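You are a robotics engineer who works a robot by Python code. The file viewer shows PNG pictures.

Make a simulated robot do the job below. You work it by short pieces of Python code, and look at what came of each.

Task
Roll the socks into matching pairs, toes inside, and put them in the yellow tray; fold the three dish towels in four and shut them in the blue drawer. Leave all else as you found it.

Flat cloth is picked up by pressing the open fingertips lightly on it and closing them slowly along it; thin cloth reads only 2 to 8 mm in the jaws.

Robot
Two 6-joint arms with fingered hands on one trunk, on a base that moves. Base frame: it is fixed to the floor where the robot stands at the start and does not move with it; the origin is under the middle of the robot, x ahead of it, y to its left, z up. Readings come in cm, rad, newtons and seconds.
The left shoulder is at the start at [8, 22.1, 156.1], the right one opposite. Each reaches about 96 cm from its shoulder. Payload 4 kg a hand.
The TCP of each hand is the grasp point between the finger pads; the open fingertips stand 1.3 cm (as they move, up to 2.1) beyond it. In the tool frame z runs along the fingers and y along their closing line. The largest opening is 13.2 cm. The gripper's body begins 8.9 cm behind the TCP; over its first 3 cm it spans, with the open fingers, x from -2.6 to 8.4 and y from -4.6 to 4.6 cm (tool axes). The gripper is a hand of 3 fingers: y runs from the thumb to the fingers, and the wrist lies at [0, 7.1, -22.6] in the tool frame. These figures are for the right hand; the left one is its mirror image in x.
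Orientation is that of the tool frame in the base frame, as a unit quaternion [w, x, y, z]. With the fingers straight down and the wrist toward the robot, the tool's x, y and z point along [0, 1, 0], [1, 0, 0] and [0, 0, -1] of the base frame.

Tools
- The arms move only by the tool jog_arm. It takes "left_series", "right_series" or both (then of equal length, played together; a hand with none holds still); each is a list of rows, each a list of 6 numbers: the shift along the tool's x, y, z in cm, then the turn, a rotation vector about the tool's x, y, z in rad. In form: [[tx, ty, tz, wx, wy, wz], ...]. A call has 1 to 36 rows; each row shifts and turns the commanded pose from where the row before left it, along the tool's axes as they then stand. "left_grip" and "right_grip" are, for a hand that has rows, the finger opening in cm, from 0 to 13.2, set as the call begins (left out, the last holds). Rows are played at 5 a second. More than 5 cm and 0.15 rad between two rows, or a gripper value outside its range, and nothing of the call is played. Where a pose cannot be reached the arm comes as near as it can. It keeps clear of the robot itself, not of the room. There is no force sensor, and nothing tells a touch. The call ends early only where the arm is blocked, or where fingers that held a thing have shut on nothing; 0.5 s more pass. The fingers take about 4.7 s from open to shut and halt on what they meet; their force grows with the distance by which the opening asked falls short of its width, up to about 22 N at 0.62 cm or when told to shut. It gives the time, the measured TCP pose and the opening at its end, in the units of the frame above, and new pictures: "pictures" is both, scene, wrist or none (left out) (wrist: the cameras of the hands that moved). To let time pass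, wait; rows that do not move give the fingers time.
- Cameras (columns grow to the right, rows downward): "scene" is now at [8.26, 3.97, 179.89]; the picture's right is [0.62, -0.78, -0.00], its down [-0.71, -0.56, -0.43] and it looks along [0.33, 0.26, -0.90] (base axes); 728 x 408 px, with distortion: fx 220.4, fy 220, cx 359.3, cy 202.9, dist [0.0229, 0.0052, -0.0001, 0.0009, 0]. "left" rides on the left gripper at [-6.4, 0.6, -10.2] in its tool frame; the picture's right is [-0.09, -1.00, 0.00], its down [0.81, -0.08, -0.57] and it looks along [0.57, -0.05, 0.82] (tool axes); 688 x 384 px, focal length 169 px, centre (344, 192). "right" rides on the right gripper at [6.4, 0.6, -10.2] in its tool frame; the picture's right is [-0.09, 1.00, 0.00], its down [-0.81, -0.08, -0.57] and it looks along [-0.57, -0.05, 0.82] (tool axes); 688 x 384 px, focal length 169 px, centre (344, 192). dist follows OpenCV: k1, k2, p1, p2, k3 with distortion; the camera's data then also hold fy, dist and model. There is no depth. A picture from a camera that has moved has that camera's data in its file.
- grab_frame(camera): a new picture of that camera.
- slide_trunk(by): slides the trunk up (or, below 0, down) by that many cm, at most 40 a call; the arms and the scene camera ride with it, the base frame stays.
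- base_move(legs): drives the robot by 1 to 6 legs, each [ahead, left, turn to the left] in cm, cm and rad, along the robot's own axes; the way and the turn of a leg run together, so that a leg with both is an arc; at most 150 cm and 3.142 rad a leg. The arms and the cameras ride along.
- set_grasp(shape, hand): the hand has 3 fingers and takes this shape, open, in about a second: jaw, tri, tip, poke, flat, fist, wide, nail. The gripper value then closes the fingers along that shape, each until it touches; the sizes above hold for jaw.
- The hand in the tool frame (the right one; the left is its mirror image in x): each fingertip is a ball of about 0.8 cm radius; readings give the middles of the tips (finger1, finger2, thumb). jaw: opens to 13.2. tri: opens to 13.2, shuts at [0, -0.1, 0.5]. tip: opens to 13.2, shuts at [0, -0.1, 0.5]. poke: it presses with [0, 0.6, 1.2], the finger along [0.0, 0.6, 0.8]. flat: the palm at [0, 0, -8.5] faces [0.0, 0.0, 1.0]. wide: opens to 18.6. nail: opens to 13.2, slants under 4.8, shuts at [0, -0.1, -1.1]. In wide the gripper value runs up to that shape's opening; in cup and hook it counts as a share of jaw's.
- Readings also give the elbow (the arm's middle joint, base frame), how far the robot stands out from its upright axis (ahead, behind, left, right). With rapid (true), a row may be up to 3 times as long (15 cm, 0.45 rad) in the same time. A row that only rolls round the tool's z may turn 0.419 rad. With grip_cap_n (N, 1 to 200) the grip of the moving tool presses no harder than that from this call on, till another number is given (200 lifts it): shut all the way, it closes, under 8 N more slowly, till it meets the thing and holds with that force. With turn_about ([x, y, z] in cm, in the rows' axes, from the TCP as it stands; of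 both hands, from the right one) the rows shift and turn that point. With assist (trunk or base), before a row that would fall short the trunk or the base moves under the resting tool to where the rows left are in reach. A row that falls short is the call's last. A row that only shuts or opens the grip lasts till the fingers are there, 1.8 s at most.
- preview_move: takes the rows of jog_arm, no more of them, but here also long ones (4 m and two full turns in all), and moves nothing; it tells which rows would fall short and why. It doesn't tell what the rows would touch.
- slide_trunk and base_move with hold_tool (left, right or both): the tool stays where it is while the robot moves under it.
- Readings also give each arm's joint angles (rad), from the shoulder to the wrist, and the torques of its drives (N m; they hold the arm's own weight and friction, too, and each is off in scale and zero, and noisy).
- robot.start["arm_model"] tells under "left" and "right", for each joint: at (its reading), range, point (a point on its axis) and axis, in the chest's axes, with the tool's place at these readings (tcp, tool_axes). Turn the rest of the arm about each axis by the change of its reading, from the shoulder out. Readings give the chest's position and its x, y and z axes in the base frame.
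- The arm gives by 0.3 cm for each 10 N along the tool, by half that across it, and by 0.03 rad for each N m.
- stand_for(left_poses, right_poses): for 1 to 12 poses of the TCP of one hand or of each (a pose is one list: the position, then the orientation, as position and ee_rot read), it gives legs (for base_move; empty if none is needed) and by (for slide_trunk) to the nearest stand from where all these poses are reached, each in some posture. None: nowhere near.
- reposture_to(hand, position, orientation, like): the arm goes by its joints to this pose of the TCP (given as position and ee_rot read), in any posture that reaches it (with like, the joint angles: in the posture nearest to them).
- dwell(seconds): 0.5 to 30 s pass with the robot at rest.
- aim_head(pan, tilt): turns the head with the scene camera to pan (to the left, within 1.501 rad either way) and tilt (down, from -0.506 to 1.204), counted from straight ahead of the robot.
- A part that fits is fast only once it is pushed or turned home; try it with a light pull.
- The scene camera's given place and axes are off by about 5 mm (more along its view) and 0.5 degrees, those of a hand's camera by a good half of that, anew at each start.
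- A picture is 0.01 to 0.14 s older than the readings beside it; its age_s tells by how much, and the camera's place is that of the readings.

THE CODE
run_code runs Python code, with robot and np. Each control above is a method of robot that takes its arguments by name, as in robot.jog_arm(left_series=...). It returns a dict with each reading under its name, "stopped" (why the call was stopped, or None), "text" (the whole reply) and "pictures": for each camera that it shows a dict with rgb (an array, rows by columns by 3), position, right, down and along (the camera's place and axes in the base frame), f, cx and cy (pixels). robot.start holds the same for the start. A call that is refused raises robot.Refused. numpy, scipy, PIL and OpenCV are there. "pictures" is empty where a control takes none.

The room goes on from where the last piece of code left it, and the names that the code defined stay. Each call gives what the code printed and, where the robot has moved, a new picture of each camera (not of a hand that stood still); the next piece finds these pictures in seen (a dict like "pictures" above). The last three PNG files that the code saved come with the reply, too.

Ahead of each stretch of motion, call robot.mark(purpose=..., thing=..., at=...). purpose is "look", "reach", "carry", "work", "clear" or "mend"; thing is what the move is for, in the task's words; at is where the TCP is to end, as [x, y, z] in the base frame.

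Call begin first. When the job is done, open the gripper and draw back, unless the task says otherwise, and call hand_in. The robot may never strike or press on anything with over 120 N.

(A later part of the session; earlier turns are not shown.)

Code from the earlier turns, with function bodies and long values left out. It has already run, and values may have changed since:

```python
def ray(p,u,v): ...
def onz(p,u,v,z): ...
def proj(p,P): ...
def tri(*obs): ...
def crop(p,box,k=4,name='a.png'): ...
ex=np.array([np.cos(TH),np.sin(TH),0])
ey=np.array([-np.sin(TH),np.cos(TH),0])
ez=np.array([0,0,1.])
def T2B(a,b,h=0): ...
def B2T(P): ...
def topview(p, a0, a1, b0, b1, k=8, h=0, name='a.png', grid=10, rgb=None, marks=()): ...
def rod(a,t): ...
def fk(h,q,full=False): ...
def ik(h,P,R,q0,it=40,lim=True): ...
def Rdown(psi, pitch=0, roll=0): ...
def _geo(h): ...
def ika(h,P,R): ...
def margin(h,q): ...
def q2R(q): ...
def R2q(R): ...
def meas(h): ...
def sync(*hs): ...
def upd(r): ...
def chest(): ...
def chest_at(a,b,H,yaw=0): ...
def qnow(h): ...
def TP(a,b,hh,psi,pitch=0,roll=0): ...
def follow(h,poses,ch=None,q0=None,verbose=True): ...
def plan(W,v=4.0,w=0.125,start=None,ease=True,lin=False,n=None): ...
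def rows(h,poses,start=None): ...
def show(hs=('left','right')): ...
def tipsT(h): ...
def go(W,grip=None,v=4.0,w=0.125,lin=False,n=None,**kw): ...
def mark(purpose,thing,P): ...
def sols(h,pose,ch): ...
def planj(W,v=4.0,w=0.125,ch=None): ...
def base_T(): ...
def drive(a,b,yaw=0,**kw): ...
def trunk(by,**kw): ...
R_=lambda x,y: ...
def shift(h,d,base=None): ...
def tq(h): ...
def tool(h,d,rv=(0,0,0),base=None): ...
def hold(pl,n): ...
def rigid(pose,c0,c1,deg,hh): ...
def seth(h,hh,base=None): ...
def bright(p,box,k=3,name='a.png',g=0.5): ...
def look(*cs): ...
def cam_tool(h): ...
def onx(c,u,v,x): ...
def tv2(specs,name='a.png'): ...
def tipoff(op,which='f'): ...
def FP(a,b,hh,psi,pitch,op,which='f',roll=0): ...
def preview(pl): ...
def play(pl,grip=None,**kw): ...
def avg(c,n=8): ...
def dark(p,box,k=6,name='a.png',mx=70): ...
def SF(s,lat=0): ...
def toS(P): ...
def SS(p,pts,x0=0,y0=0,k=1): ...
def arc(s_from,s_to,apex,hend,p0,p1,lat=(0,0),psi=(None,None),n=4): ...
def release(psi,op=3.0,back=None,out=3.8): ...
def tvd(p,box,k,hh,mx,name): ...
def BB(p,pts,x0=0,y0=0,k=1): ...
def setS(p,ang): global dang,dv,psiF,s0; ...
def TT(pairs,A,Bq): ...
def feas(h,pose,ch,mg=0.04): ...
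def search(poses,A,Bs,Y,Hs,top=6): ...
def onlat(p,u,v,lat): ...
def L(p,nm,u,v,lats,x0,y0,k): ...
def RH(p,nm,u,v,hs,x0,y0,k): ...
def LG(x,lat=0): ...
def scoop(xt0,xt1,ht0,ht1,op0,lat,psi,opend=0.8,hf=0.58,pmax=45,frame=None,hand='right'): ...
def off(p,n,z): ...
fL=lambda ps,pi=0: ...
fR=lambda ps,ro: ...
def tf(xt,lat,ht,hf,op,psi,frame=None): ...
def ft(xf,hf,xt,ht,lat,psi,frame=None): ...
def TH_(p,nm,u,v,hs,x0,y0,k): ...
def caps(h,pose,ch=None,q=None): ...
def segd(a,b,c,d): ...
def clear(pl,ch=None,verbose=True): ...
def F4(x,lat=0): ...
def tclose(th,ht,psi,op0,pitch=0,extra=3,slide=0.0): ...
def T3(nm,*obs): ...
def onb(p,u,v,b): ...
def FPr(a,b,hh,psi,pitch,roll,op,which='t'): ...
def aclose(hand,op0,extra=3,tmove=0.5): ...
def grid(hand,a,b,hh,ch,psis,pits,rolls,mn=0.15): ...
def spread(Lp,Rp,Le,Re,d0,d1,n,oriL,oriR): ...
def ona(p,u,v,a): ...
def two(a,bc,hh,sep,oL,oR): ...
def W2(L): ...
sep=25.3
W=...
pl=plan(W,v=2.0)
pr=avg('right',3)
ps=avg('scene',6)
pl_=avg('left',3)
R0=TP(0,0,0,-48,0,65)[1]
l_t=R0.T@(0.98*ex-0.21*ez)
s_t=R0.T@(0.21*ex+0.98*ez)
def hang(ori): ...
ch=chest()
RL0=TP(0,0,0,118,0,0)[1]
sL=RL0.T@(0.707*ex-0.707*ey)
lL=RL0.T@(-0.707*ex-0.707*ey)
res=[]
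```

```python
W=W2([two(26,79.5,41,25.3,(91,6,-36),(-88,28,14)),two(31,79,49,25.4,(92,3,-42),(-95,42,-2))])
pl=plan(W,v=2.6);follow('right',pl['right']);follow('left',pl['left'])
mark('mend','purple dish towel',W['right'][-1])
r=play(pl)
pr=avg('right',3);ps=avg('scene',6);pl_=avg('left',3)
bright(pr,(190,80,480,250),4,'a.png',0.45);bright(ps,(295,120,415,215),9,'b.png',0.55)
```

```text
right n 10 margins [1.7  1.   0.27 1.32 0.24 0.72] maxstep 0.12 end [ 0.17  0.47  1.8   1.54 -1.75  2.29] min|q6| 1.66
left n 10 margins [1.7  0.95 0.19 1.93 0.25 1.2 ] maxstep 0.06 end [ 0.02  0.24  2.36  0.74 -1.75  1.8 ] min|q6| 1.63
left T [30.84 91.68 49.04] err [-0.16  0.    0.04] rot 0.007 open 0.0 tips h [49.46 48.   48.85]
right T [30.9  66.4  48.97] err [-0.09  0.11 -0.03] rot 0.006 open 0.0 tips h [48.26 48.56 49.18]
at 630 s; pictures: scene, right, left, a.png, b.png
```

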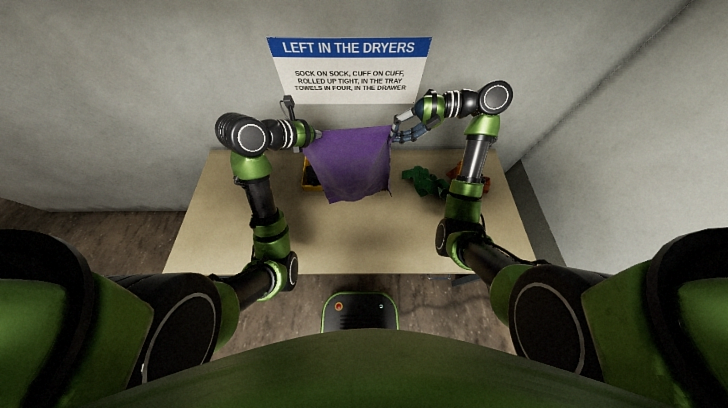

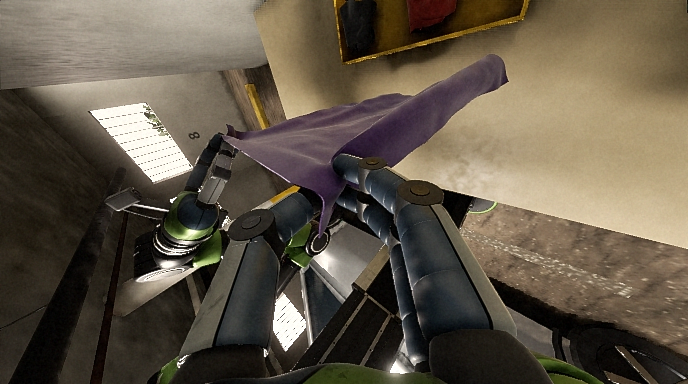

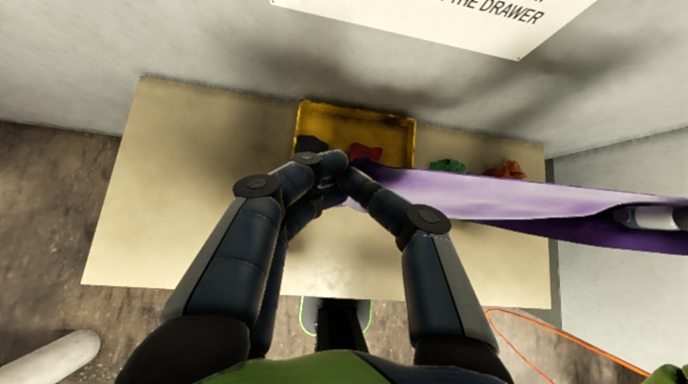

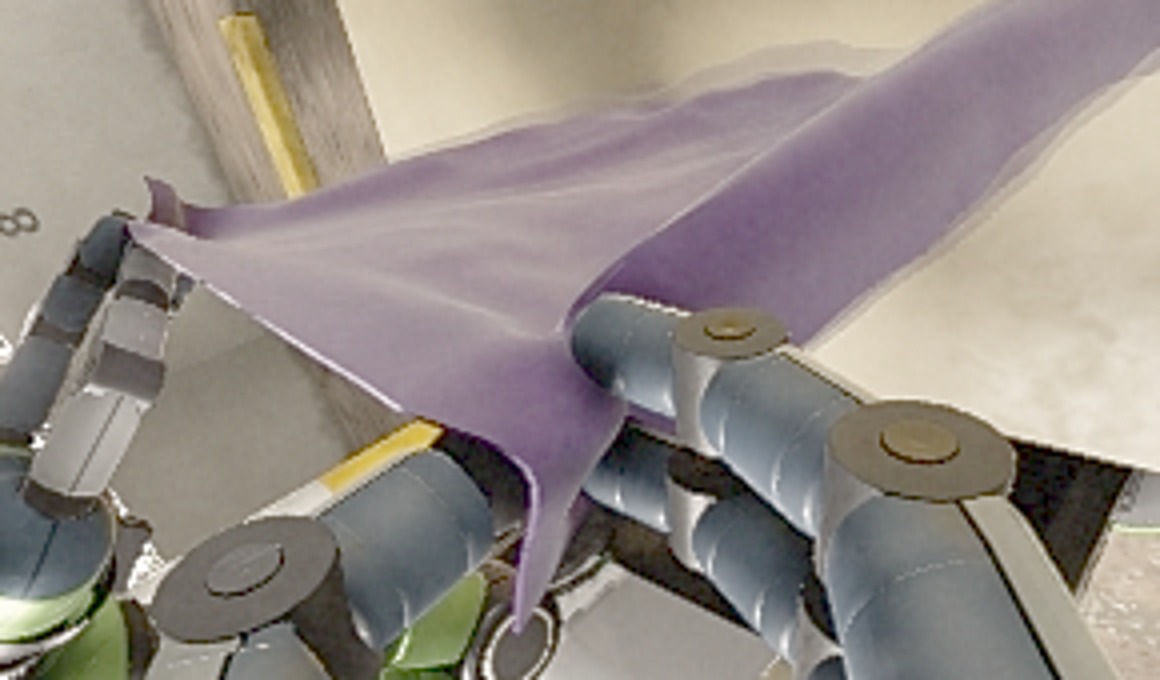

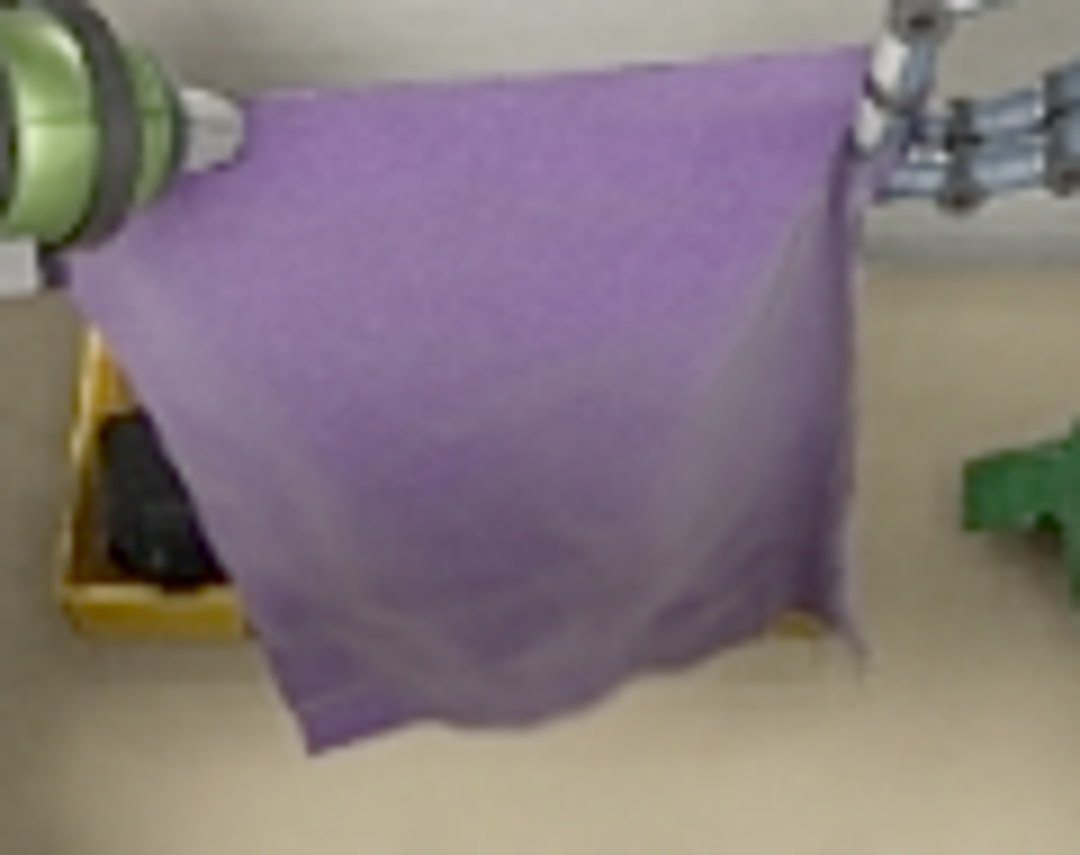

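```python
W={'right':[TP(31,66.3,48.6,-85,36,9)]}
pl=plan(W,n=4);follow('right',pl['right'])
r=play(pl)
pr=avg('right',3);ps=avg('scene',6);pl_=avg('left',3)
bright(pr,(200,40,540,250),4,'a.png',0.45);bright(ps,(295,120,415,215),9,'b.png',0.55)
```

```text
right n 4 margins [1.7  1.62 0.7  1.33 0.19 0.73] maxstep 0.04 end [ 0.15  0.46  1.86  1.48 -1.82  2.17] min|q6| 1.76
right T [30.95 66.37 48.62] err [-0.04  0.08  0.02] rot 0.007 open 0.0 tips h [48.09 48.01 48.75]
at 632 s; pictures: scene, right, a.png, b.png
```

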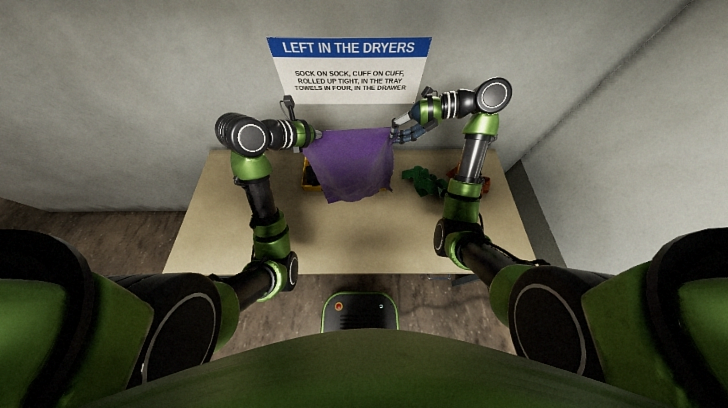

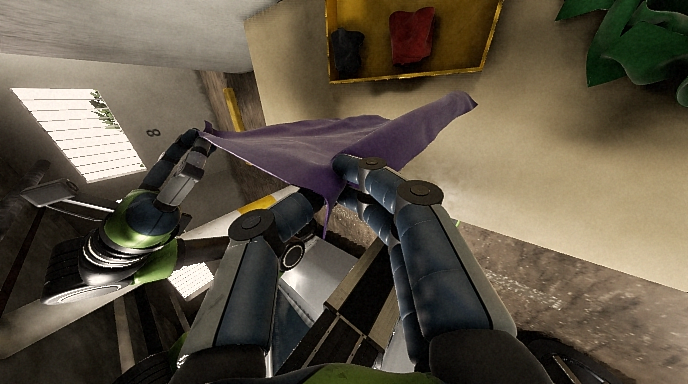

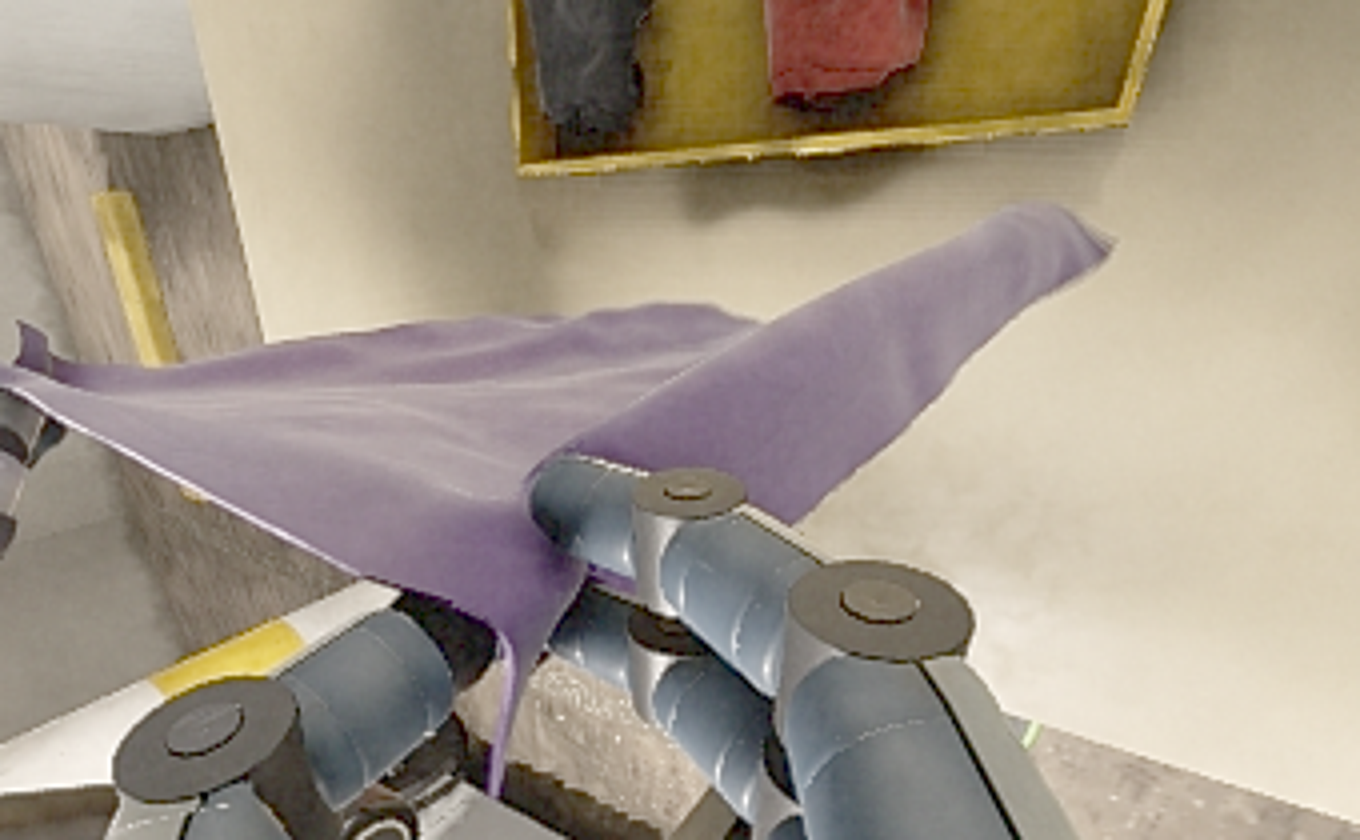

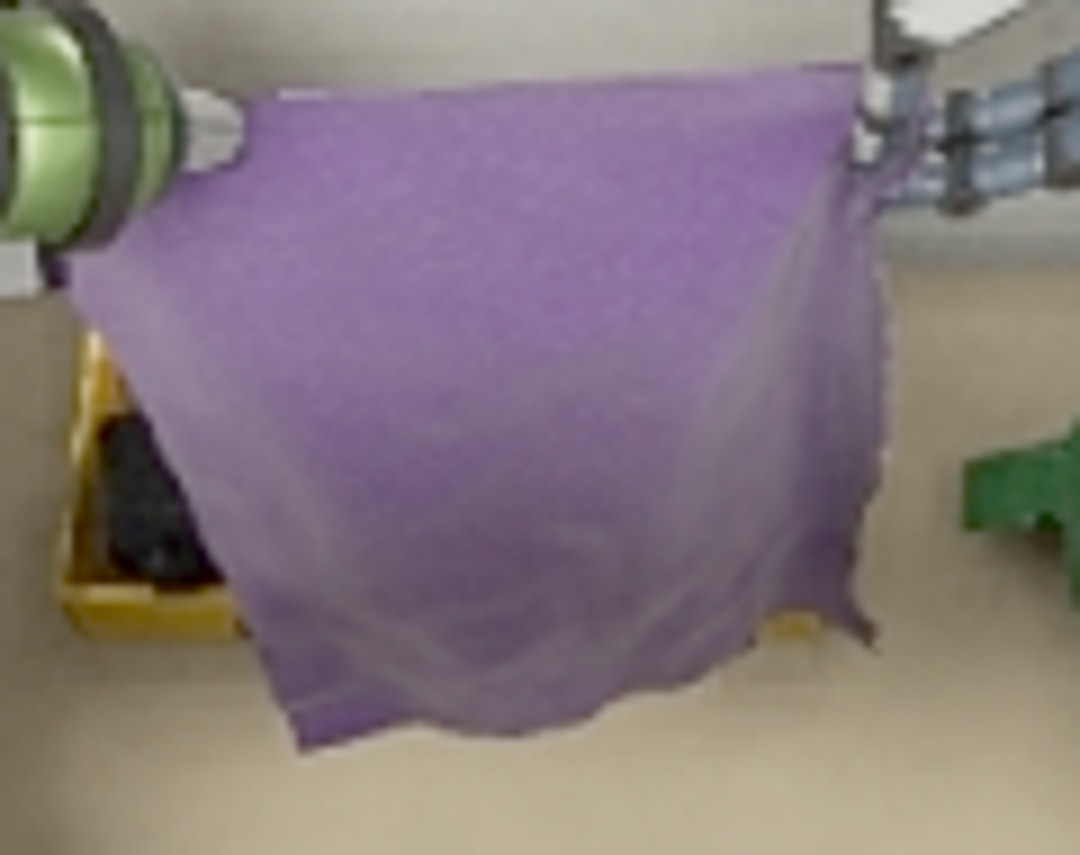

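```python
oR=(-88,37,9)
W=W2([two(31,79.2,45,25.3,(92,4,-40),oR),two(26.5,79.8,38.5,25.3,(92,5,-35),oR),two(20.5,80.2,32,25.3,(92,6,-30),oR),two(15.5,80.4,26.5,25.3,(94,6,-25),(-90,35,9))])
pl=plan(W,v=2.0);follow('right',pl['right']);follow('left',pl['left'])
mark('work','purple dish towel',W['right'][-1])
r=play(pl)
pr=avg('right',3);ps=avg('scene',6);pl_=avg('left',3)
bright(ps,(290,130,430,260),7,'b.png',0.55)
tv2([(pr,(0,45,55,100),18,0,0.5),(pl_,(0,45,55,100),18,0,0.5)],'c.png')
```

```text
right n 16 margins [1.7  0.95 0.55 1.39 0.2  0.85] maxstep 0.05 end [ 0.17 -0.2   2.02  1.34 -1.68  1.66] min|q6| 1.68
left n 16 margins [1.74 0.78 0.21 2.04 0.27 1.21] maxstep 0.05 end [ 0.13 -0.37  2.31  0.82 -1.53  1.52] min|q6| 1.53
left T [15.38 93.06 26.49] err [-0.12  0.02 -0.01] rot 0.002 open 0.0 tips h [26.51 25.68 26.28]
right T [15.44 67.84 26.47] err [-0.04  0.1  -0.03] rot 0.002 open 0.0 tips h [25.94 25.86 26.58]
at 637 s; pictures: scene, right, left, b.png, c.png
```

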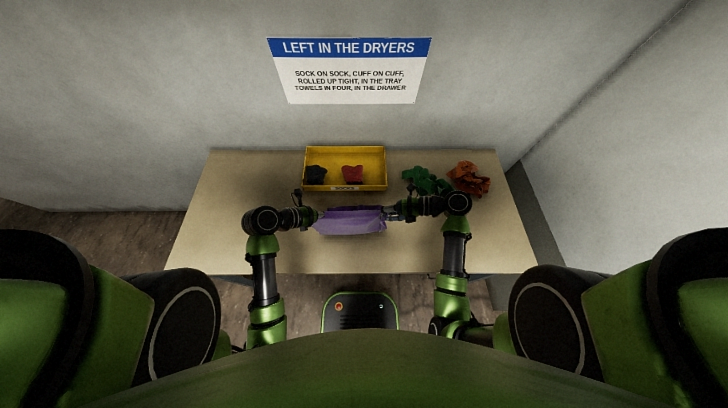

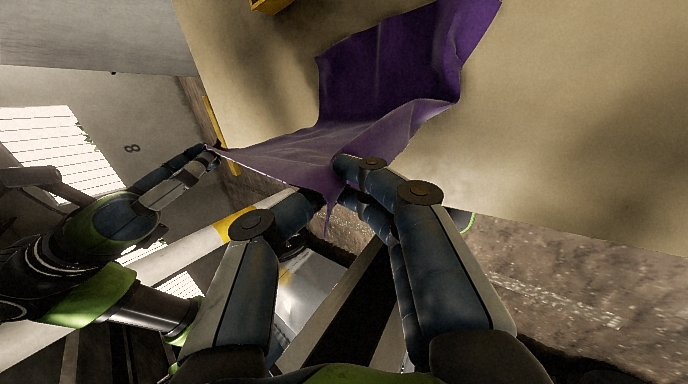

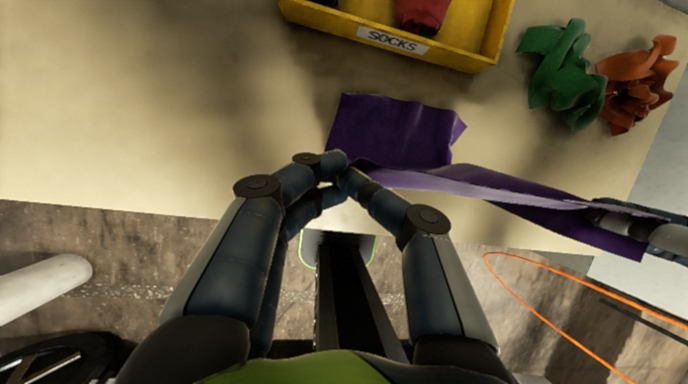

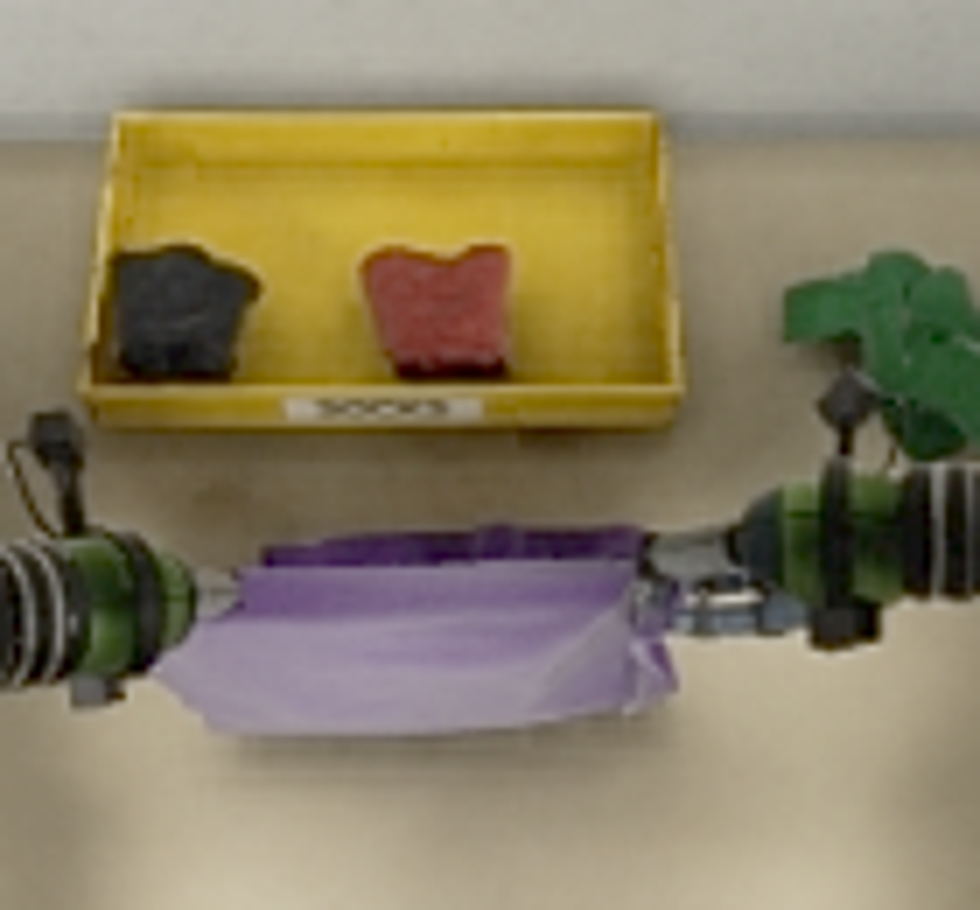

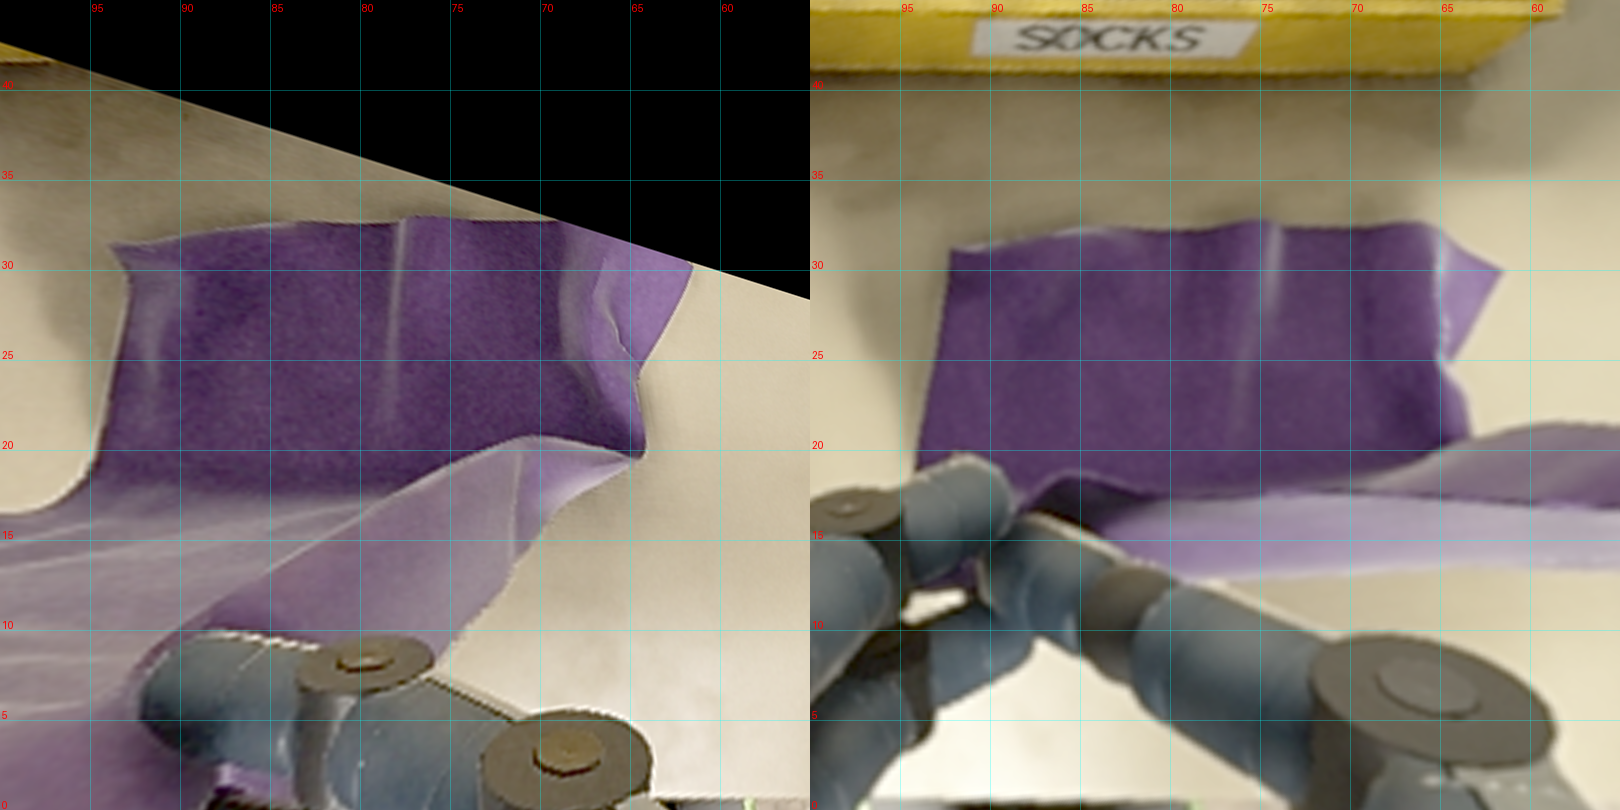

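```python
W=W2([two(12.5,80.2,22,25.3,(96,5,-22),(-90,35,7)),two(13.8,79.8,17.5,25.3,(99,4,-16),(-88,33,3)),two(20.5,79.2,11,25.3,(103,2,-8),(-84,30,-4)),two(27,78.7,5.0,25.3,(106,0,0),(-80,26,-10))])
pl=plan(W,v=2.0);follow('right',pl['right']);follow('left',pl['left'])
mark('work','purple dish towel',W['right'][-1])
r=play(pl)
pr=avg('right',3);ps=avg('scene',6);pl_=avg('left',3)
tv2([(ps,(0,45,55,100),18,0,0.55)],'b.png')
tv2([(pr,(0,45,55,100),18,0,0.5),(pl_,(0,45,55,100),18,0,0.5)],'c.png')
```

```text
right out of reach at 14
left n 16 margins [1.74 0.7  0.26 2.05 0.49 1.32] maxstep 0.12 end [-0.01  0.17  1.23  0.71 -1.25  1.68] min|q6| 1.25
right hand would fall short: row 16 (row 16: the arm is stretched; short by 0.9 cm and 0.017 rad; the last pose is in reach with the trunk moved by -10.0 cm; with assist the robot looks for a place from which the rows are in reach)
left n 16 margins [1.74 0.7  0.26 2.05 0.49 1.32] maxstep 0.12 end [-0.01  0.17  1.23  0.71 -1.25  1.68] min|q6| 1.25
right out of reach at 14
Traceback (most recent call last):
  File "code238", line 4, in <module>
    r=play(pl)
  File "code31", line 12, in play
    raise RuntimeError('preview says short')
RuntimeError: preview says short
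at 637 s; pictures: scene
```

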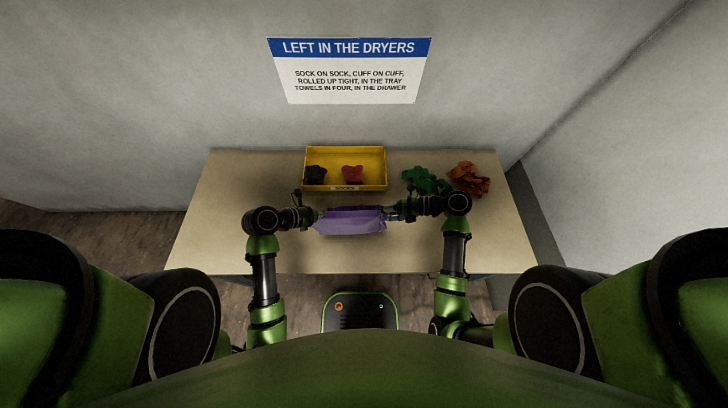

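```python
trunk(-10)
W=W2([two(15.8,80.0,15.5,25.3,(97,4,-20),(-88,33,5)),two(21,79.3,10.5,25.3,(102,2,-9),(-84,30,-3)),two(27,78.7,5.0,25.3,(106,0,0),(-80,26,-10))])
pl=plan(W,v=2.0);follow('right',pl['right']);follow('left',pl['left'])
r=play(pl)
pr=avg('right',3);ps=avg('scene',6);pl_=avg('left',3)
tv2([(ps,(0,45,55,100),18,0,0.55)],'b.png')
tv2([(pr,(0,45,55,100),18,0,0.5),(pl_,(0,45,55,100),18,0,0.5)],'c.png')
```

```text
chest [35.01, 67.65, 146.11]
right n 10 margins [1.7  0.99 0.59 1.54 0.14 1.32] maxstep 0.15 end [ 0.07  0.42  1.    1.09 -1.86  1.43] min|q6| 1.73
left n 10 margins [1.78 0.81 0.28 2.09 0.46 1.13] maxstep 0.10 end [-0.01  0.13  1.57  0.67 -1.48  1.88] min|q6| 1.48
left T [27.03 91.3   4.98] err [ 0.02 -0.05 -0.02] rot 0.009 open 0.0 tips h [4.51 4.64 4.66]
right T [26.97 65.97  4.93] err [-0.04 -0.08 -0.07] rot 0.002 open 0.0 tips h [4.05 4.65 4.9 ]
at 642 s; pictures: scene, right, left, b.png, c.png
```

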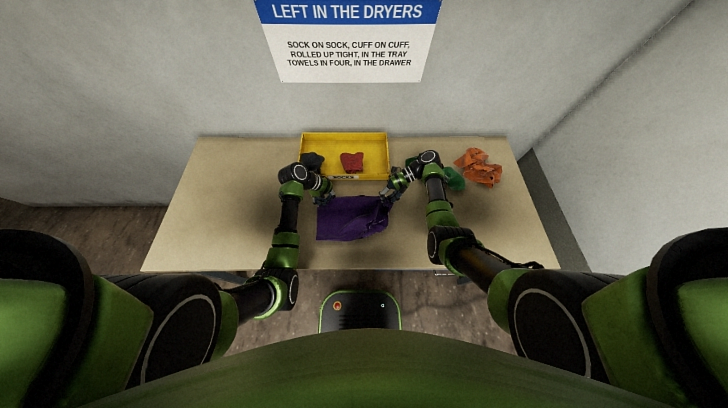

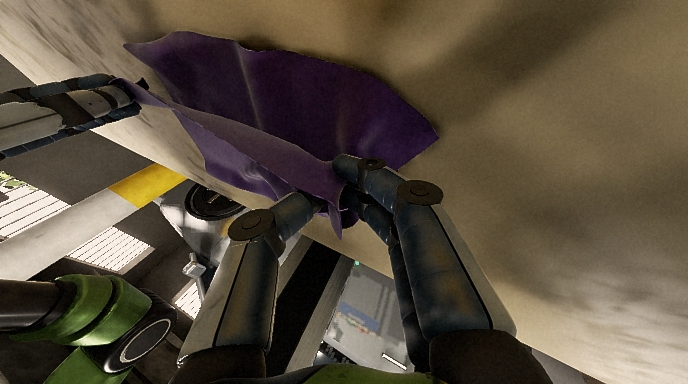

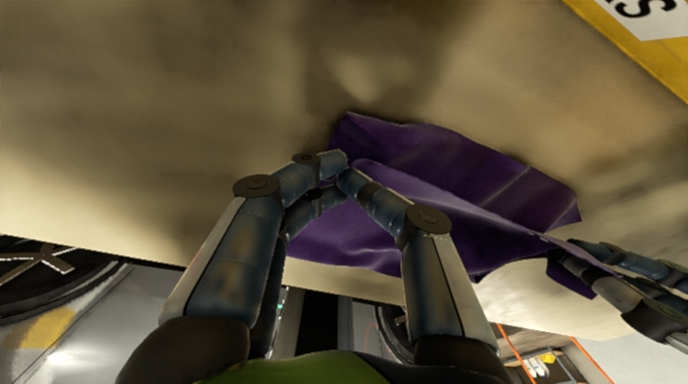

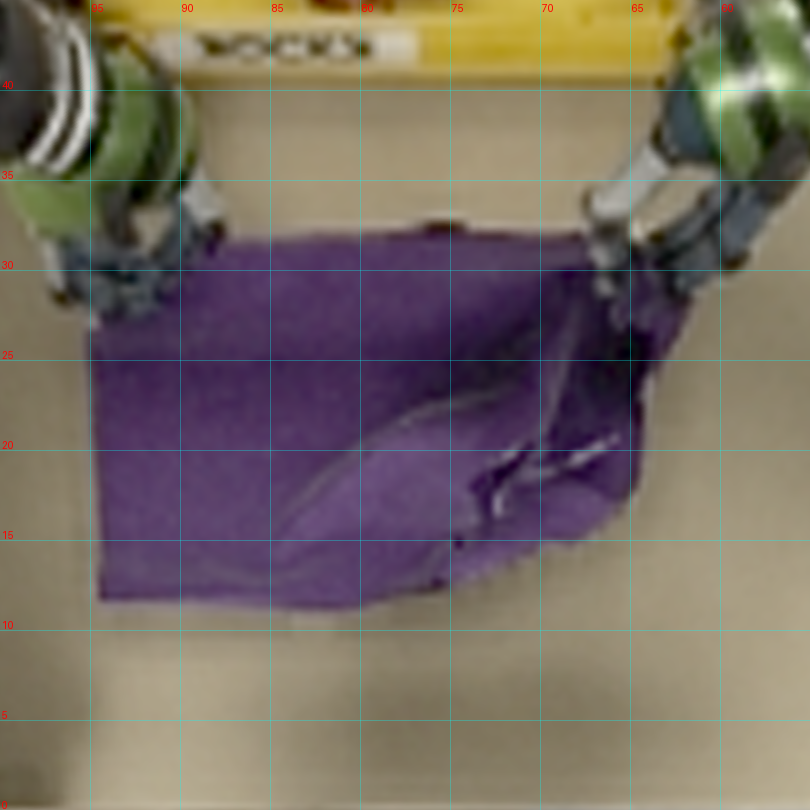

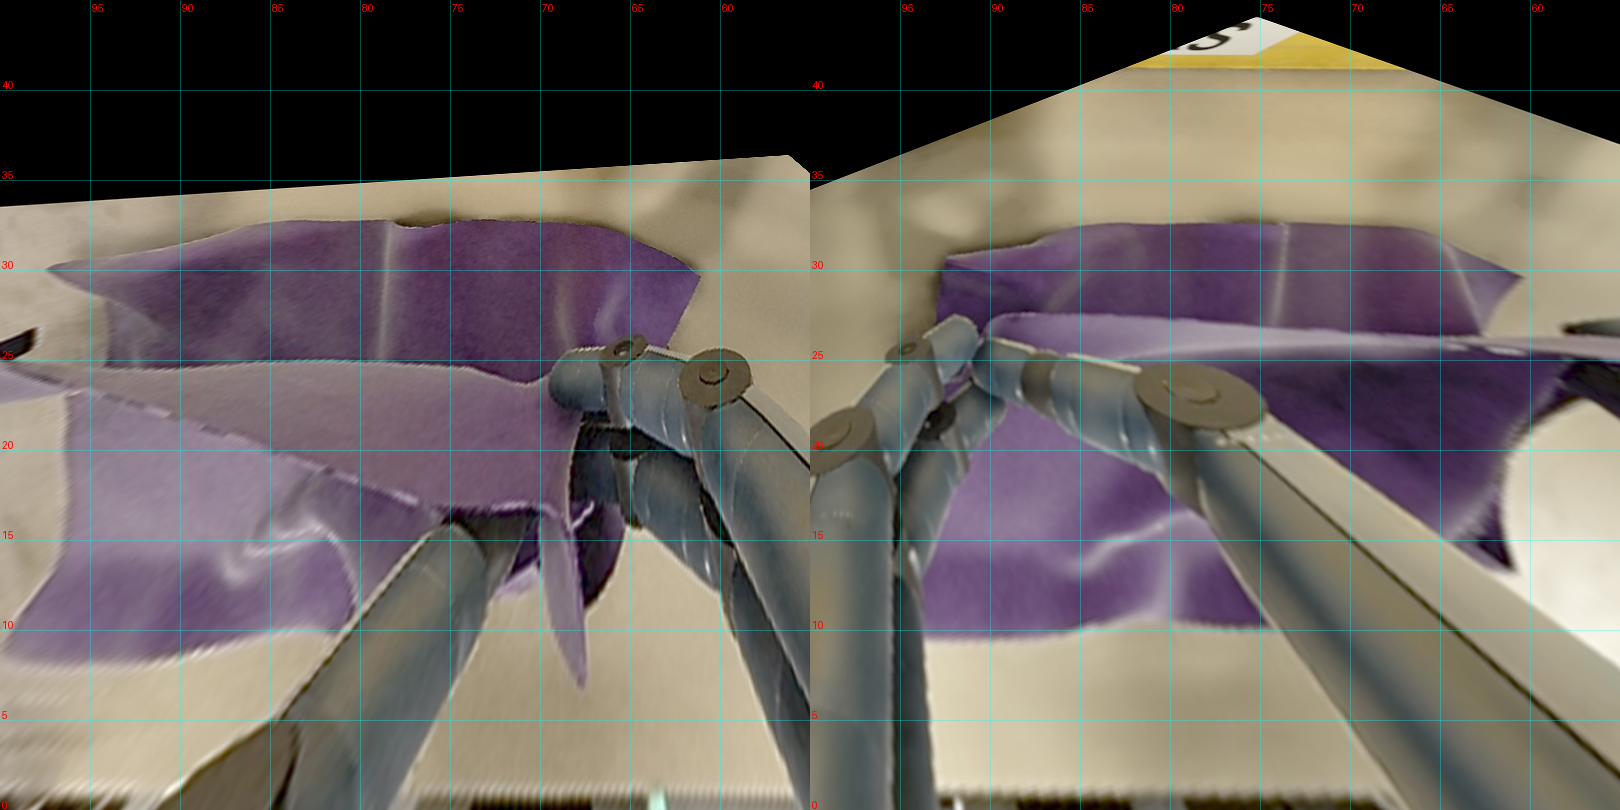

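```python
ps=avg('scene',12)
bright(ps,(305,180,405,250),12,'a.png',0.42)
bright(pr,(180,100,460,260),5,'b.png',0.42)
bright(pl_,(380,160,640,320),5,'c.png',0.42)
```

```text
at 642 s; pictures: a.png, b.png, c.png
```

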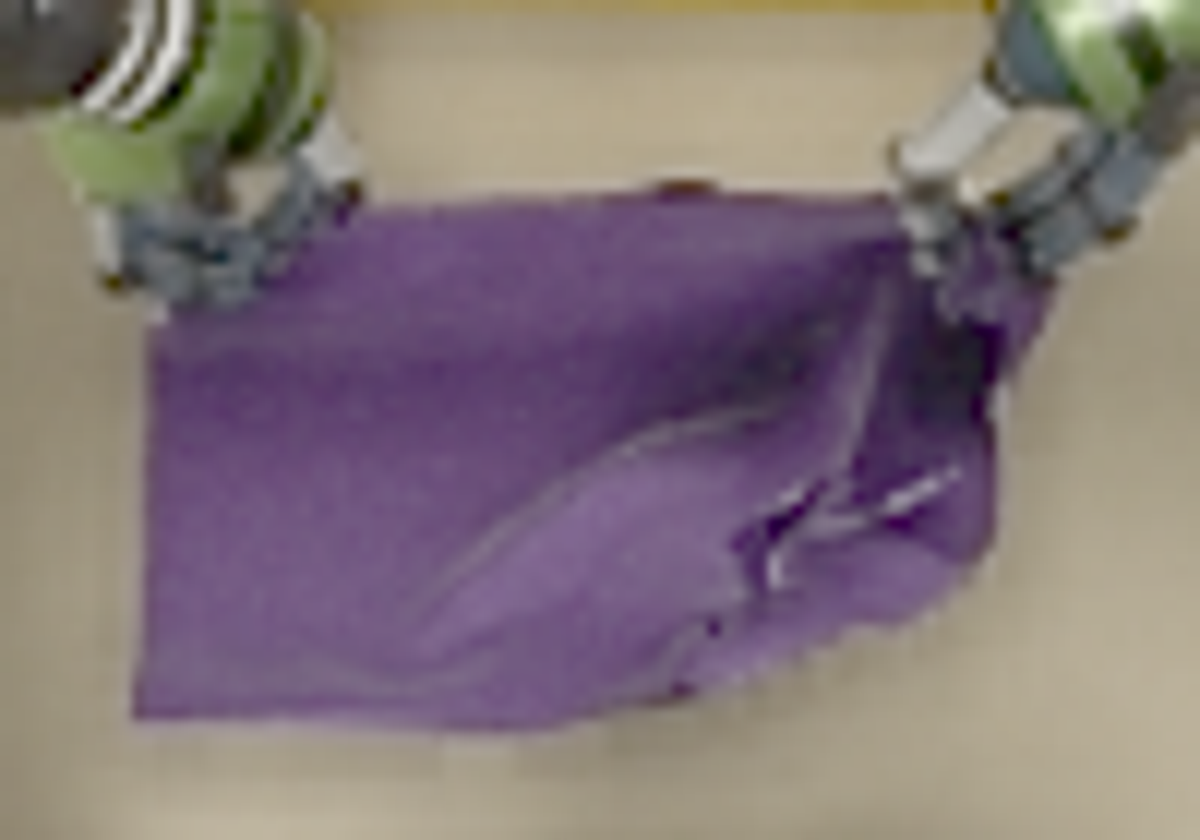

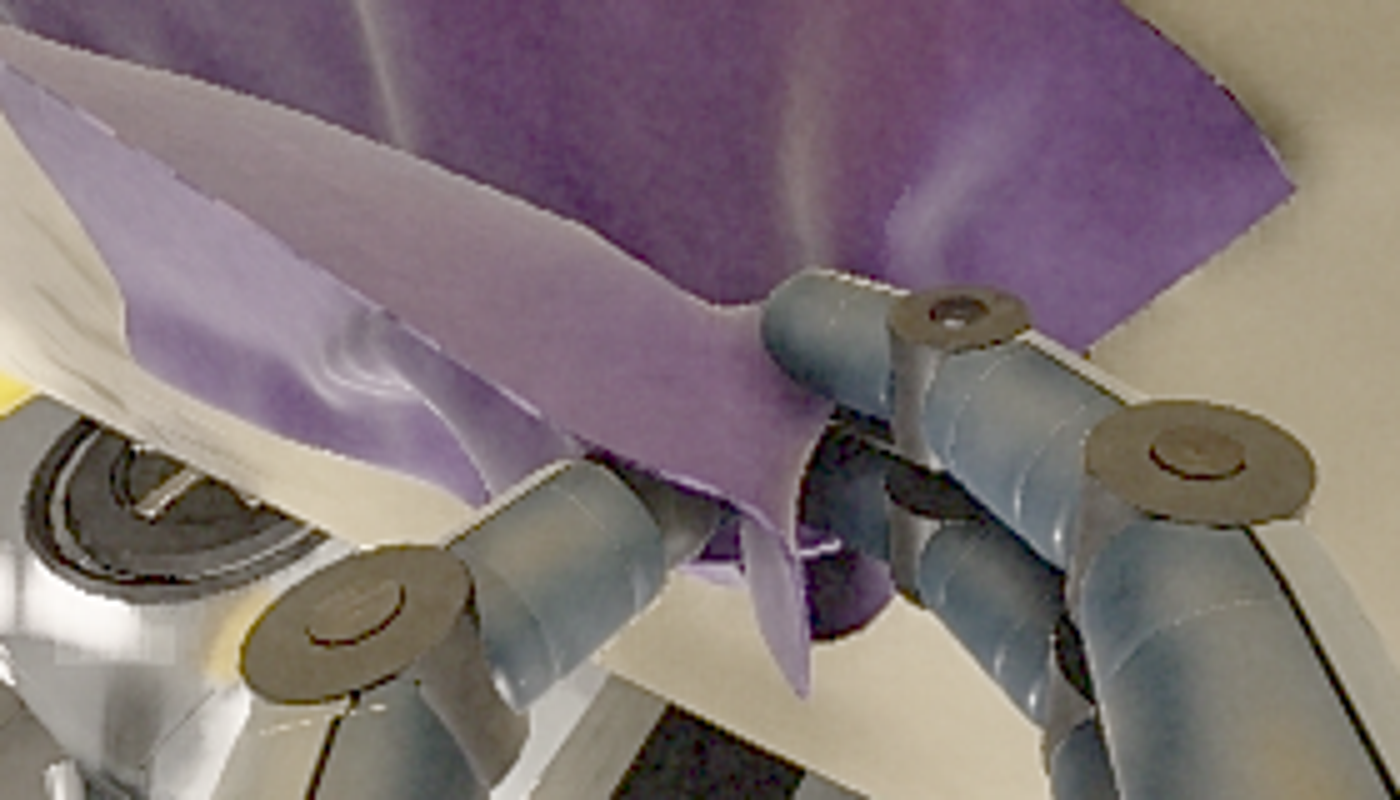

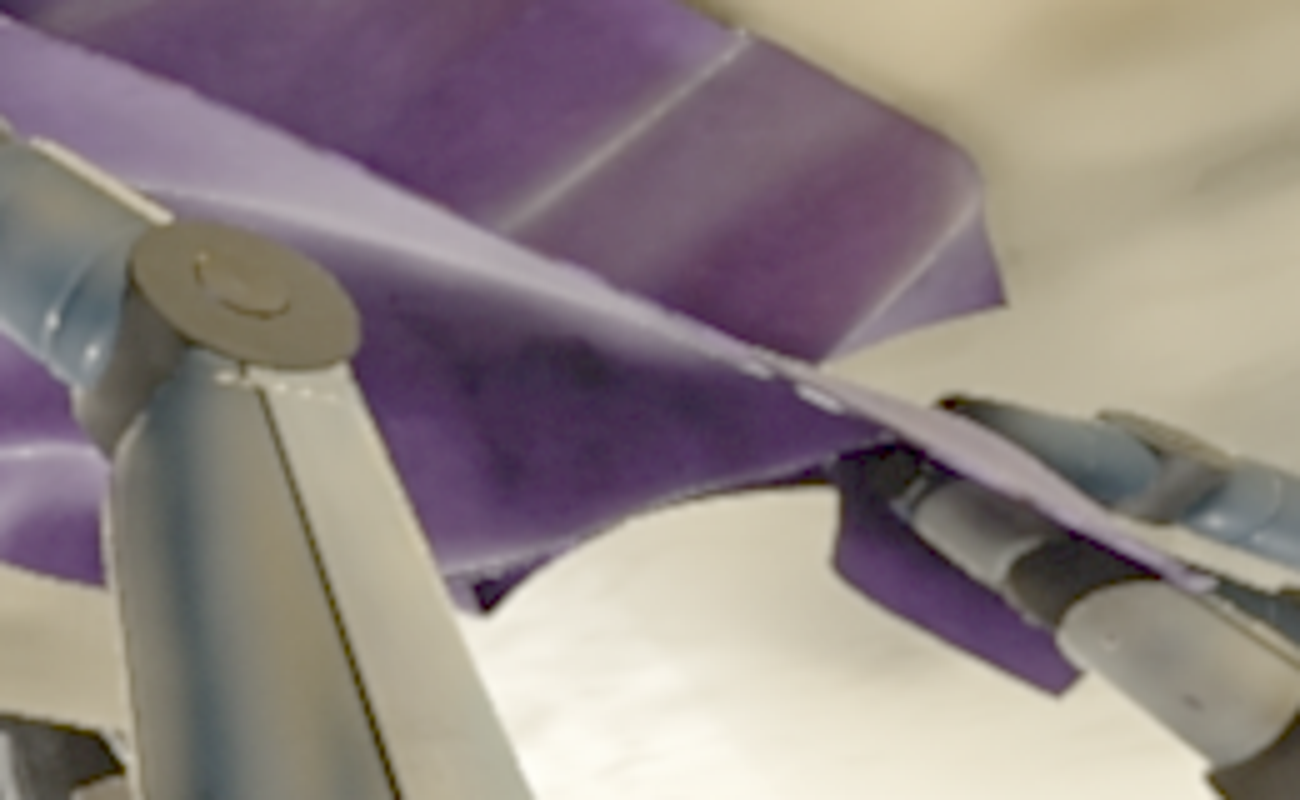

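```python
W=W2([two(23,79,11,25.3,(103,2,-8),(-84,30,-2)),two(16,79,18.5,25.3,(100,4,-16),(-88,33,6)),two(9,79,20,25.3,(100,4,-20),(-92,28,14)),two(4.5,78.8,16.5,25.3,(100,2,-20),(-95,22,20))])
pl=plan(W,v=2.6);follow('right',pl['right']);follow('left',pl['left'])
mark('mend','purple dish towel',W['right'][-1])
r=play(pl)
pr=avg('right',3);ps=avg('scene',6);pl_=avg('left',3)
tv2([(ps,(-5,45,55,100),18,0,0.55)],'b.png')
tv2([(pr,(0,45,55,100),18,0,0.5),(pl_,(0,45,55,100),18,0,0.5)],'c.png')
```

```text
right n 13 margins [1.66 0.47 0.15 1.53 0.14 1.24] maxstep 0.19 end [ 0.15 -0.68  2.4   1.1  -1.43  1.45] min|q6| 1.43
left n 13 margins [1.81 0.47 0.02 2.16 0.38 1.13] maxstep 0.13 end [-0.06 -0.68  2.52  0.65 -1.35  1.7 ] min|q6| 1.35
left T [ 4.42 91.51 16.44] err [-0.08  0.07 -0.06] rot 0.007 open 0.0 tips h [16.39 15.78 16.17]
right T [ 4.43 66.11 16.52] err [-0.07 -0.03  0.02] rot 0.005 open 0.0 tips h [16.24 15.57 16.47]
at 645 s; pictures: scene, right, left, b.png, c.png
```

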